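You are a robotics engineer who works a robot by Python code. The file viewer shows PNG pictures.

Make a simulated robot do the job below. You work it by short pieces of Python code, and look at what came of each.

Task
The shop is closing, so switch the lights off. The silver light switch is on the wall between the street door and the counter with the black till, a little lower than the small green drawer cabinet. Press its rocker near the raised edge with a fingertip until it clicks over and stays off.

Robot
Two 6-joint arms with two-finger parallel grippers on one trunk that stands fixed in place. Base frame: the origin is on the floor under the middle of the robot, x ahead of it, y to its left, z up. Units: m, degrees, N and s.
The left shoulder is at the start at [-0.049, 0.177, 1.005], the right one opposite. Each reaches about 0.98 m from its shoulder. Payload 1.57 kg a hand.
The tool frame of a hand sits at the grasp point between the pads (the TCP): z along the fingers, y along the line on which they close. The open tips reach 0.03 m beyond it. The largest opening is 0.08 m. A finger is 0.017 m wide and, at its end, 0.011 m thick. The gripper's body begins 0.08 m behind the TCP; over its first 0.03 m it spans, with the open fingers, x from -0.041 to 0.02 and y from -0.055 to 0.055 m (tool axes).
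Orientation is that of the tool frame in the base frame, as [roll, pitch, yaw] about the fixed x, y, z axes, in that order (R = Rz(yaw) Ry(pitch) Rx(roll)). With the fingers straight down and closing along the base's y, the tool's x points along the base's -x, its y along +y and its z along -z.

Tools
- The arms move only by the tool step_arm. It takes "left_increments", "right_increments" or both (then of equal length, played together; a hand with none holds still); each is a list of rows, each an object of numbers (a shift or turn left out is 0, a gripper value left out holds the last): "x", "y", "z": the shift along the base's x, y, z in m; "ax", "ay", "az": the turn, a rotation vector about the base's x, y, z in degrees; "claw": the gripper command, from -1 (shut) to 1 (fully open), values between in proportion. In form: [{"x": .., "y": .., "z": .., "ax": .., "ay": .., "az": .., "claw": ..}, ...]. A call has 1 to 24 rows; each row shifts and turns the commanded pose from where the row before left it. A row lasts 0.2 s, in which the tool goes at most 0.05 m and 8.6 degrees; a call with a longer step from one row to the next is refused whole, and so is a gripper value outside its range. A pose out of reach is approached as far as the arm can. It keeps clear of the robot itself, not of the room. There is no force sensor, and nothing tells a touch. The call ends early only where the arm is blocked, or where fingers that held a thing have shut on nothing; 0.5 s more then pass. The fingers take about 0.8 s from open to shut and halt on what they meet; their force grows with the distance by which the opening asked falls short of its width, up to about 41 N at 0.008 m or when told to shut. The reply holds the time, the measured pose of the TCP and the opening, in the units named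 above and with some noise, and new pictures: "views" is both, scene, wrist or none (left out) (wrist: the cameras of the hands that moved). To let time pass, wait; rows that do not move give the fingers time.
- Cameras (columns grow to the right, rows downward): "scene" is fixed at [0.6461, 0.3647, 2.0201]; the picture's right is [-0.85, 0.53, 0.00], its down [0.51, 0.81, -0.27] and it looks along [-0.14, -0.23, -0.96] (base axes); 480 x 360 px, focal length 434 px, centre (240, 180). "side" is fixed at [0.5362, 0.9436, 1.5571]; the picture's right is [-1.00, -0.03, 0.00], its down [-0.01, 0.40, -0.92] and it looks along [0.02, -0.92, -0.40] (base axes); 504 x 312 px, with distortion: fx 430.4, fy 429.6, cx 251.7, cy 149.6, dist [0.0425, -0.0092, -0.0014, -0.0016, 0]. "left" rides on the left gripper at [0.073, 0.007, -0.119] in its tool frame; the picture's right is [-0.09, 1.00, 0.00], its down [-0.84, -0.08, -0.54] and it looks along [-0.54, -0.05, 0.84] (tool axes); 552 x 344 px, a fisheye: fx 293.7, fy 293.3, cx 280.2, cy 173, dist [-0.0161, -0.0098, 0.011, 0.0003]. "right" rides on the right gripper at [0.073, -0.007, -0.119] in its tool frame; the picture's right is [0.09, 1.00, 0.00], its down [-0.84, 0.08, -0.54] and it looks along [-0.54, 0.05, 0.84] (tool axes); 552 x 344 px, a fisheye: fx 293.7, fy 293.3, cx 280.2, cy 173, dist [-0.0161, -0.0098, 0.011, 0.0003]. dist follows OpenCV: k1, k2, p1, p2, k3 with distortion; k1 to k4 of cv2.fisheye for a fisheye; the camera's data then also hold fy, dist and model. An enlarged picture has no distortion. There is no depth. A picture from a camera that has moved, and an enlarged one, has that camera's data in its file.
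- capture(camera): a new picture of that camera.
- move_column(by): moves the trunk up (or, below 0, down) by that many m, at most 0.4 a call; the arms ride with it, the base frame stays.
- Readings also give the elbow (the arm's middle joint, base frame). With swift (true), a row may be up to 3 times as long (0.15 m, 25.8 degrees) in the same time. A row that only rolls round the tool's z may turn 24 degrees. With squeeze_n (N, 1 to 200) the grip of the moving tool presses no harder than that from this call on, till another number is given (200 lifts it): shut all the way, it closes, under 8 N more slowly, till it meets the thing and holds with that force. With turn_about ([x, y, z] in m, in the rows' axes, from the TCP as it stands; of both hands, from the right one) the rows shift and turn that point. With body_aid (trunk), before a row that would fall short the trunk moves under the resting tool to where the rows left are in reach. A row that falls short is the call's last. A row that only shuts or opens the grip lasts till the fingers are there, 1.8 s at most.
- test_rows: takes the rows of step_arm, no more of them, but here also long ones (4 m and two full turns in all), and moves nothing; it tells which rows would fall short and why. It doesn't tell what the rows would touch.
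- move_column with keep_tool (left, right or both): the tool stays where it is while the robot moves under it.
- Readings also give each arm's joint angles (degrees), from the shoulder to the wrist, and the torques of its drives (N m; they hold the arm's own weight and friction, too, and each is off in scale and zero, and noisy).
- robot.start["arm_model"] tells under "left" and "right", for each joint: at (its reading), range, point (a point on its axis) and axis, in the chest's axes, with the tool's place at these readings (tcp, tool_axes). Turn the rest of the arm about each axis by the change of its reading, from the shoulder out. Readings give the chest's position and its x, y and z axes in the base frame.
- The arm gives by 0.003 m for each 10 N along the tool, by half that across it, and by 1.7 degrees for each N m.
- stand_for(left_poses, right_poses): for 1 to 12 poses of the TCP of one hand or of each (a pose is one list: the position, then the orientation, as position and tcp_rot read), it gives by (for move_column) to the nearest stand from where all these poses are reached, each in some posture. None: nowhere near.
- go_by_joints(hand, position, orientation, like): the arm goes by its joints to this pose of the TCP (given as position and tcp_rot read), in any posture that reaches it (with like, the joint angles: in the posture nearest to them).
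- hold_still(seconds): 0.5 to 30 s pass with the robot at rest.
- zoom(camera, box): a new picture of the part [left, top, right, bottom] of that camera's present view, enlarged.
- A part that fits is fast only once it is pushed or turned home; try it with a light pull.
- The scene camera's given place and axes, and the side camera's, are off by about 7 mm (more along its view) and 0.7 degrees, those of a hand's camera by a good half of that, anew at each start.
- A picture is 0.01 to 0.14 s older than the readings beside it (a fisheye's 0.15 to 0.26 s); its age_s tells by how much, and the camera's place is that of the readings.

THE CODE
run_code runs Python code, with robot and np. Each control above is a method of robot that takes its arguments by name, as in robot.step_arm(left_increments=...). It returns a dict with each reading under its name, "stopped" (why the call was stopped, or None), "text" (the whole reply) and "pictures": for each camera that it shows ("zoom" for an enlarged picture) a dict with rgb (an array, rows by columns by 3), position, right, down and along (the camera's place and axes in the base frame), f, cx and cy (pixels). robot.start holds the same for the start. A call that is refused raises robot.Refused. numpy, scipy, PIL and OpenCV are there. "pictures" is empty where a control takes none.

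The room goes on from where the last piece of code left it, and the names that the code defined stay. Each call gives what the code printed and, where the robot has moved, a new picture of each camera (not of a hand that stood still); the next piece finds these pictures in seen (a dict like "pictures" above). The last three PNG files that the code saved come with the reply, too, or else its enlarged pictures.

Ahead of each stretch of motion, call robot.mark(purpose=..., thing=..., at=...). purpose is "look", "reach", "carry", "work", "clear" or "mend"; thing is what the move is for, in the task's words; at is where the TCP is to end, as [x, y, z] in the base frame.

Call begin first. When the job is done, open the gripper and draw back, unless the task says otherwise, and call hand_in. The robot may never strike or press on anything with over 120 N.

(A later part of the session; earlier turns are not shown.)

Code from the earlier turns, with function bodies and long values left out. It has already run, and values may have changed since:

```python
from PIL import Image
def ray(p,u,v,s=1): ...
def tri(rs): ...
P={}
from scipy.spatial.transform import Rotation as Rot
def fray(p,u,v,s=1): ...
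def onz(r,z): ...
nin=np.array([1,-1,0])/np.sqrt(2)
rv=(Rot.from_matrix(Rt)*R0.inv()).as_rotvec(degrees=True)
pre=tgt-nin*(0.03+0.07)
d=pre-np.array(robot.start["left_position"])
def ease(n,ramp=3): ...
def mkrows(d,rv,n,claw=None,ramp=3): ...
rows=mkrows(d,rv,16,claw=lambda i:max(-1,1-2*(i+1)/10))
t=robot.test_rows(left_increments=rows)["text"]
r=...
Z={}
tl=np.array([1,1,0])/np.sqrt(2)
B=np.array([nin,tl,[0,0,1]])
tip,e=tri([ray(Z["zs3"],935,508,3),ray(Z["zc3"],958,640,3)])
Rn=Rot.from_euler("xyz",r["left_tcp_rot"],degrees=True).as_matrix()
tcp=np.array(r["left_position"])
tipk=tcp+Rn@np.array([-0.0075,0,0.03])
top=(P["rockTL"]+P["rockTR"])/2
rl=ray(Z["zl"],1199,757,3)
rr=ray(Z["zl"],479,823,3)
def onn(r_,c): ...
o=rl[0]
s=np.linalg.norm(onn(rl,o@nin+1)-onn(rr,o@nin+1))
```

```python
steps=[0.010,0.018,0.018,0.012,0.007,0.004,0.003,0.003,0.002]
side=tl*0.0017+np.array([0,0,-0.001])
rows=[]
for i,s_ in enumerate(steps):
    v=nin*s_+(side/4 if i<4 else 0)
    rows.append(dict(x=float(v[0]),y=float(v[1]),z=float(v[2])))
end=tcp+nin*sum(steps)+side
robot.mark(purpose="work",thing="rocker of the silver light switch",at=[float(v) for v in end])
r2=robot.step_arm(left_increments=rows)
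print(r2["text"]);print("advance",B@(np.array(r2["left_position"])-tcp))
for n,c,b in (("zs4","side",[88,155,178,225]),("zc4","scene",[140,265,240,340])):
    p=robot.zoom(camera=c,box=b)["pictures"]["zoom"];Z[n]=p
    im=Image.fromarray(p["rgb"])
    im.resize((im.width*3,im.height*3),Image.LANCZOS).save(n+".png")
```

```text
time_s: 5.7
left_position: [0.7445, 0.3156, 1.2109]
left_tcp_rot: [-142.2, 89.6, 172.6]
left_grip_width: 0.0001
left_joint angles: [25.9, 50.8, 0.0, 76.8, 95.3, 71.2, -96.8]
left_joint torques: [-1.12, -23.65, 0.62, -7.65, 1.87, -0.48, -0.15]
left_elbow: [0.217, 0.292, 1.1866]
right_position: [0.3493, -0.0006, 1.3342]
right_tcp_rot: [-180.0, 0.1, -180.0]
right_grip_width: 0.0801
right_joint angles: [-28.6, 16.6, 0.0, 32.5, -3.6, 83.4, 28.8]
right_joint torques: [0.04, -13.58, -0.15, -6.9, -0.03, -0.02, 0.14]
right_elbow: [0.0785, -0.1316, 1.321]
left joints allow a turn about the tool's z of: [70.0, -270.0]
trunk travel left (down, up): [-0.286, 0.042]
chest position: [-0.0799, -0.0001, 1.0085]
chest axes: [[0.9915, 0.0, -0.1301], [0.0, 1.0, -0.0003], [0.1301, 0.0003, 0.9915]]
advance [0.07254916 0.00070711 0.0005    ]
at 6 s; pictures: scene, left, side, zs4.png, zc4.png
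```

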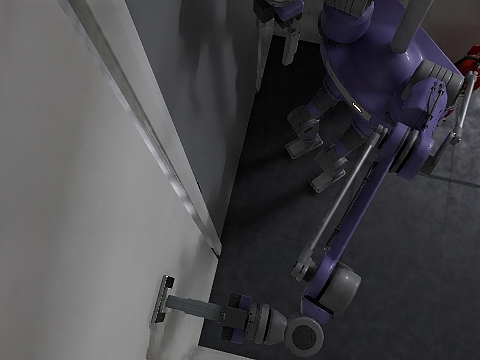

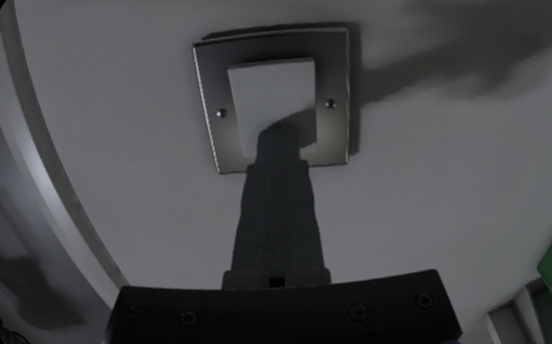

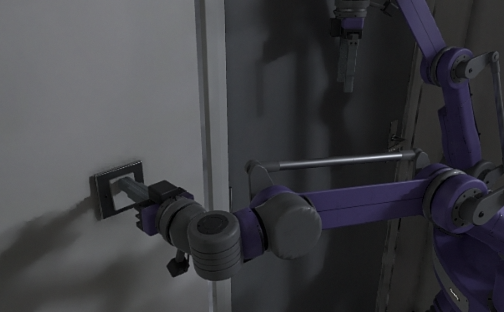

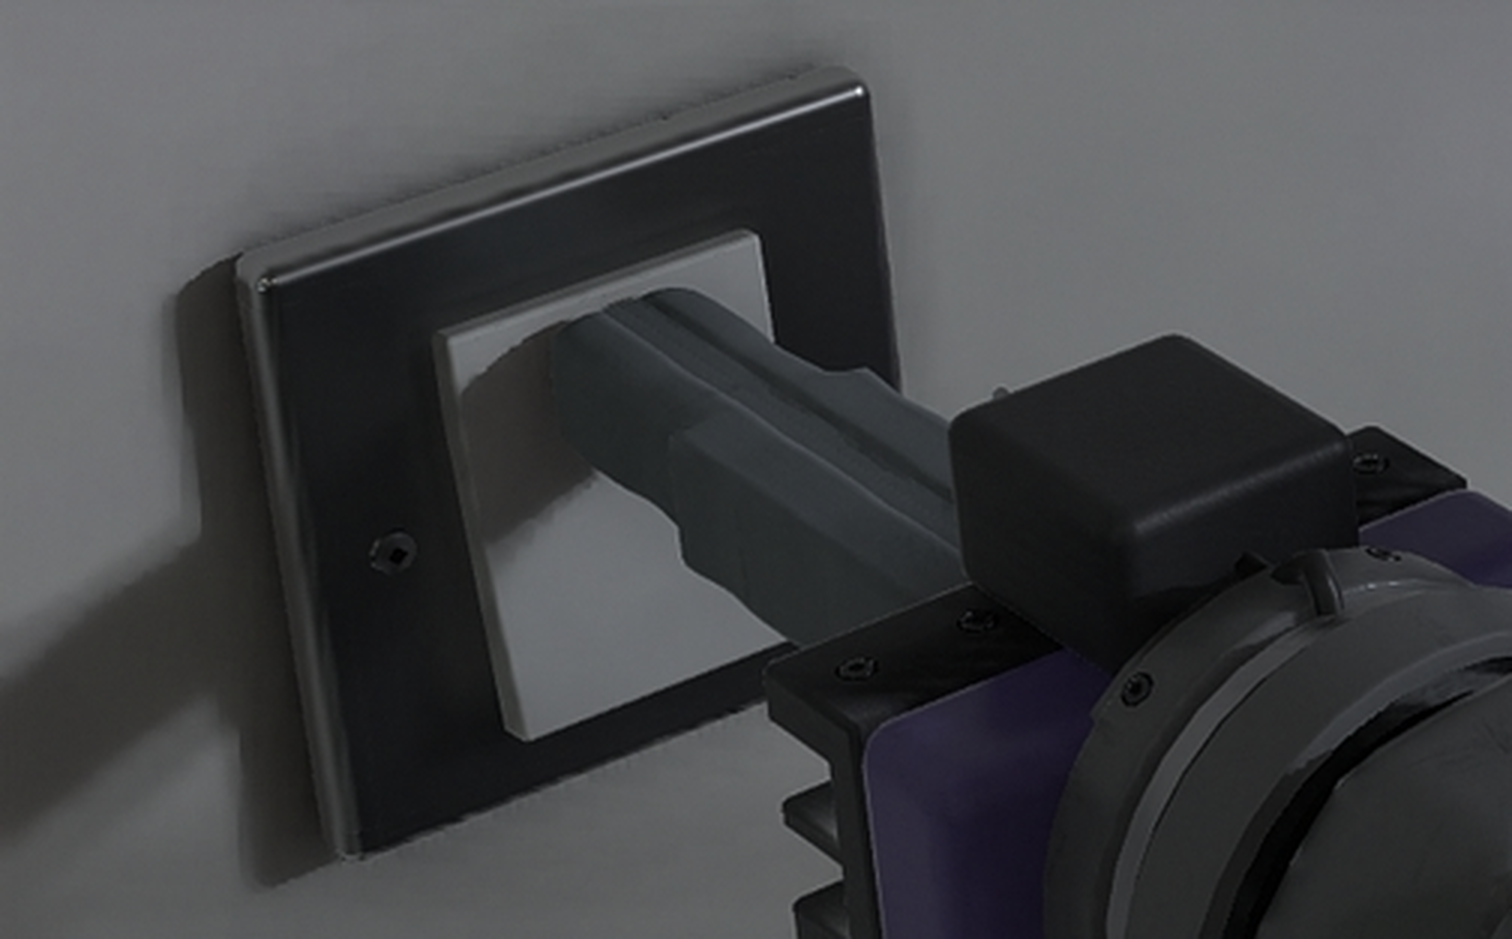

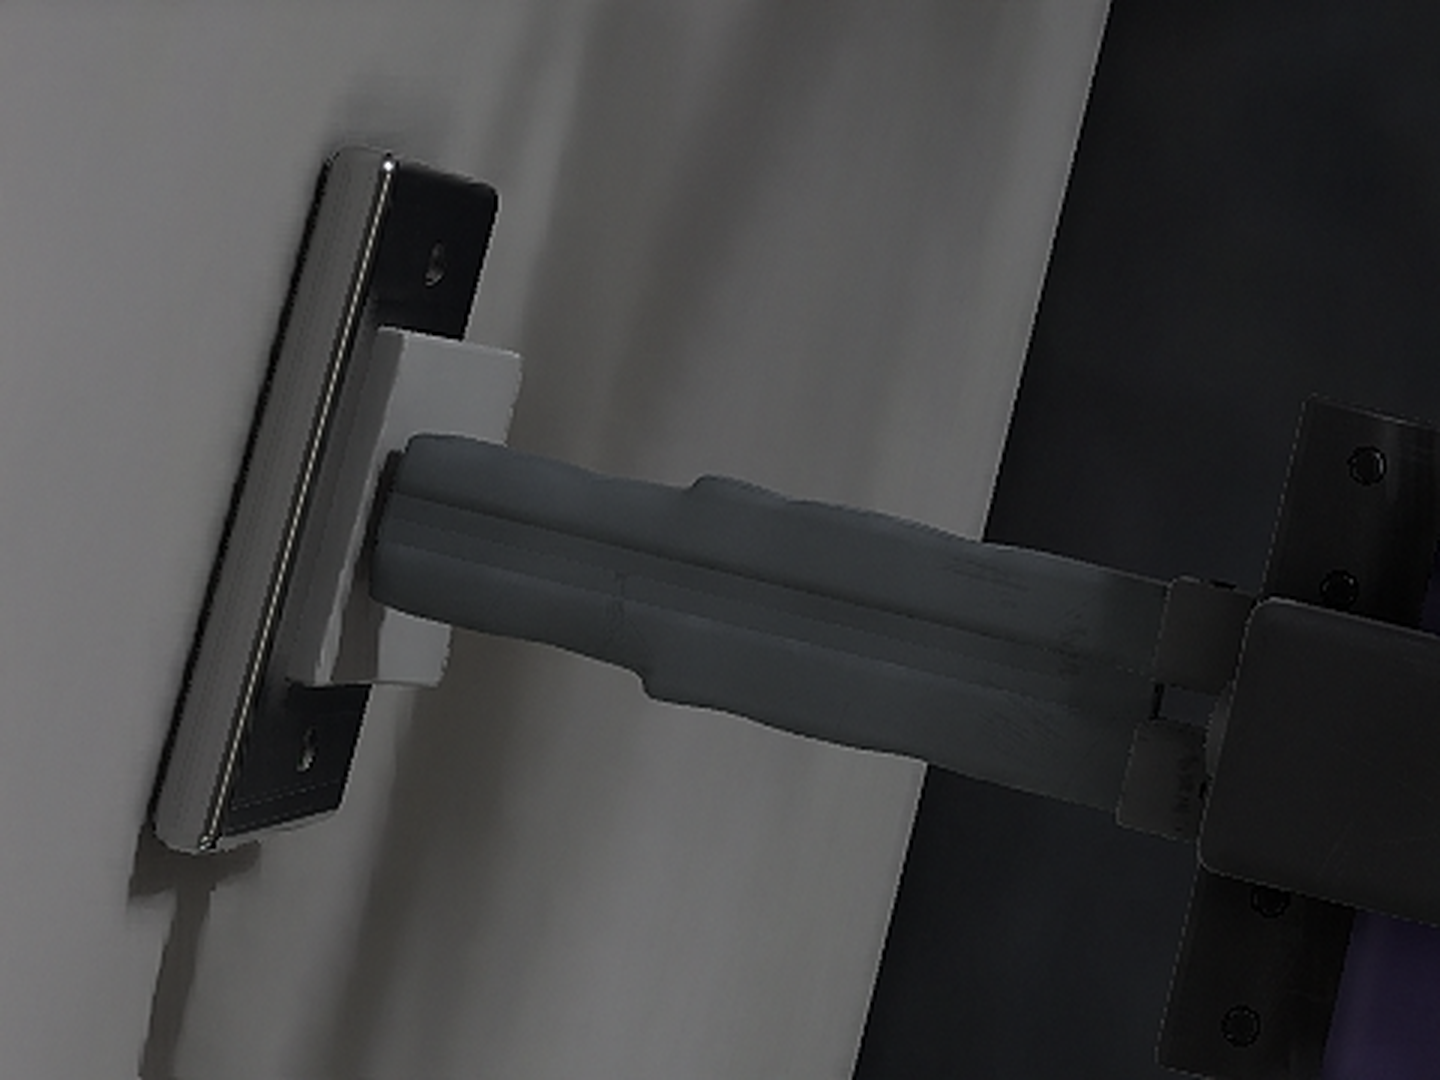

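```python
steps=[0.012,0.025,0.033,0.033,0.025,0.012]
claws=[-1,-0.6,0,0.6,1,1]
rows=[dict(x=float(-nin[0]*s_),y=float(-nin[1]*s_),claw=c) for s_,c in zip(steps,claws)]
t=robot.test_rows(left_increments=rows)["text"];print(t)
if t.startswith("every row"):
    end=np.array(r2["left_position"])-nin*sum(steps)
    robot.mark(purpose="clear",thing="silver light switch",at=[float(v) for v in end])
    r3=robot.step_arm(left_increments=rows);print(r3["text"])
    for n,c,b in (("zs5","side",[88,155,178,225]),("zc5","scene",[140,265,240,340])):
        p=robot.zoom(camera=c,box=b)["pictures"]["zoom"]
        im=Image.fromarray(p["rgb"])
        im.resize((im.width*3,im.height*3),Image.LANCZOS).save(n+".png")
```

```text
every row is in reach
time_s: 7.4
left_position: [0.6483, 0.4125, 1.2114]
left_tcp_rot: [-58.3, 89.8, -103.0]
left_grip_width: 0.08
left_joint angles: [37.5, 41.0, 0.0, 87.1, 95.5, 82.5, -95.9]
left_joint torques: [2.87, -21.96, 0.66, -7.31, 1.4, 0.11, -0.17]
left_elbow: [0.1622, 0.3135, 1.2367]
right_position: [0.3496, 0.0003, 1.3342]
right_tcp_rot: [-180.0, 0.0, -180.0]
right_grip_width: 0.0801
right_joint angles: [-28.6, 16.6, 0.0, 32.5, -3.6, 83.4, 28.8]
right_joint torques: [0.03, -14.23, -0.39, -6.27, -0.1, -0.02, 0.11]
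right_elbow: [0.0785, -0.1316, 1.321]
left joints allow a turn about the tool's z of: [70.0, -260.0]
trunk travel left (down, up): [-0.286, 0.042]
chest position: [-0.0781, -0.0006, 1.0079]
chest axes: [[0.9914, 0.0001, -0.1308], [0.0, 1.0, 0.0001], [0.1308, 0.0, 0.9914]]
at 7 s; pictures: scene, left, side, zs5.png, zc5.png
```

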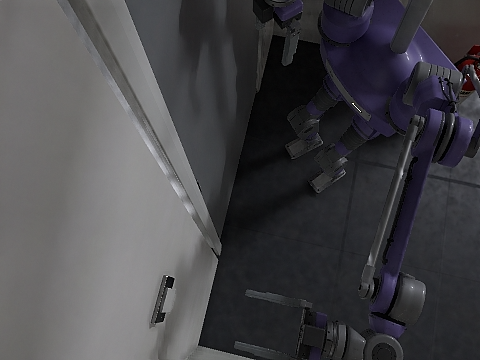

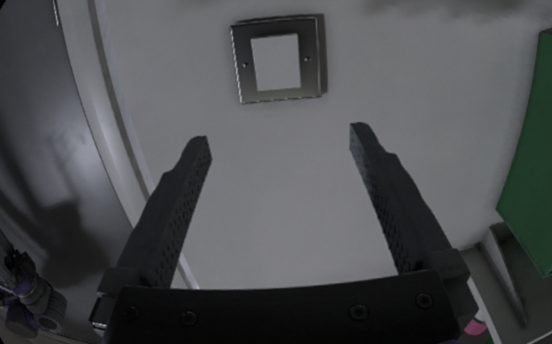

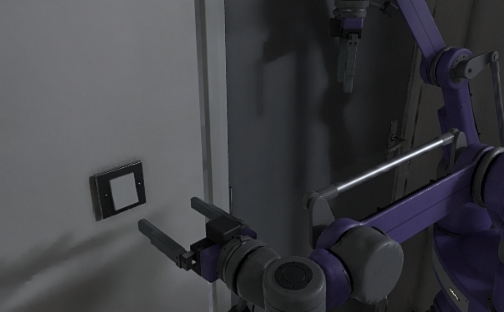

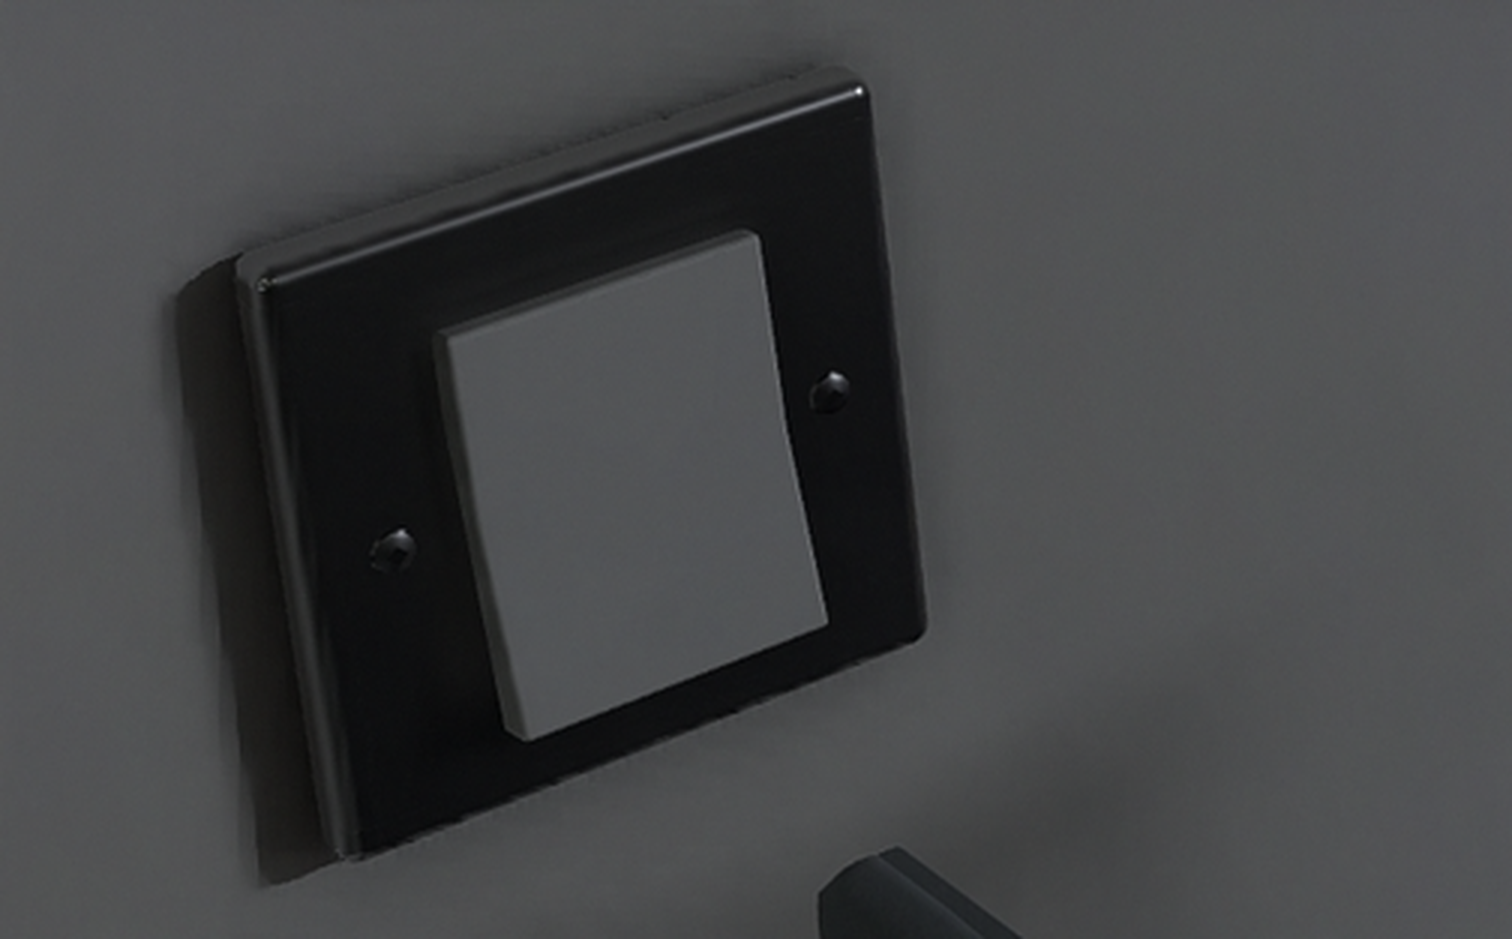

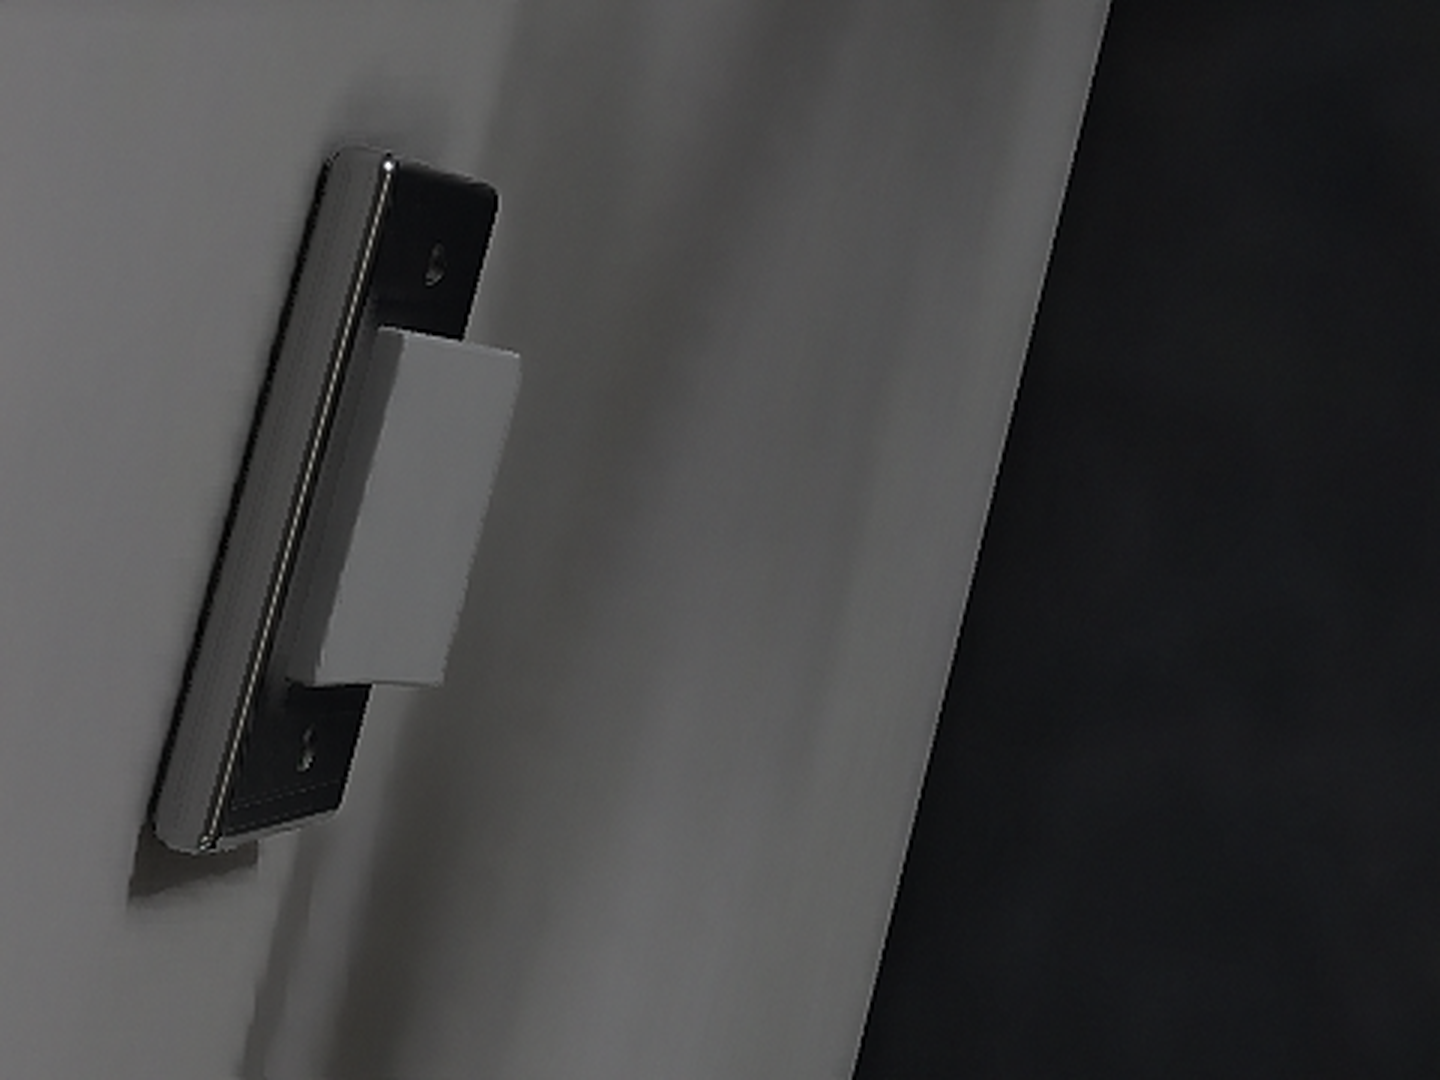

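Request:
hand_in()

```text
Handed in.
```

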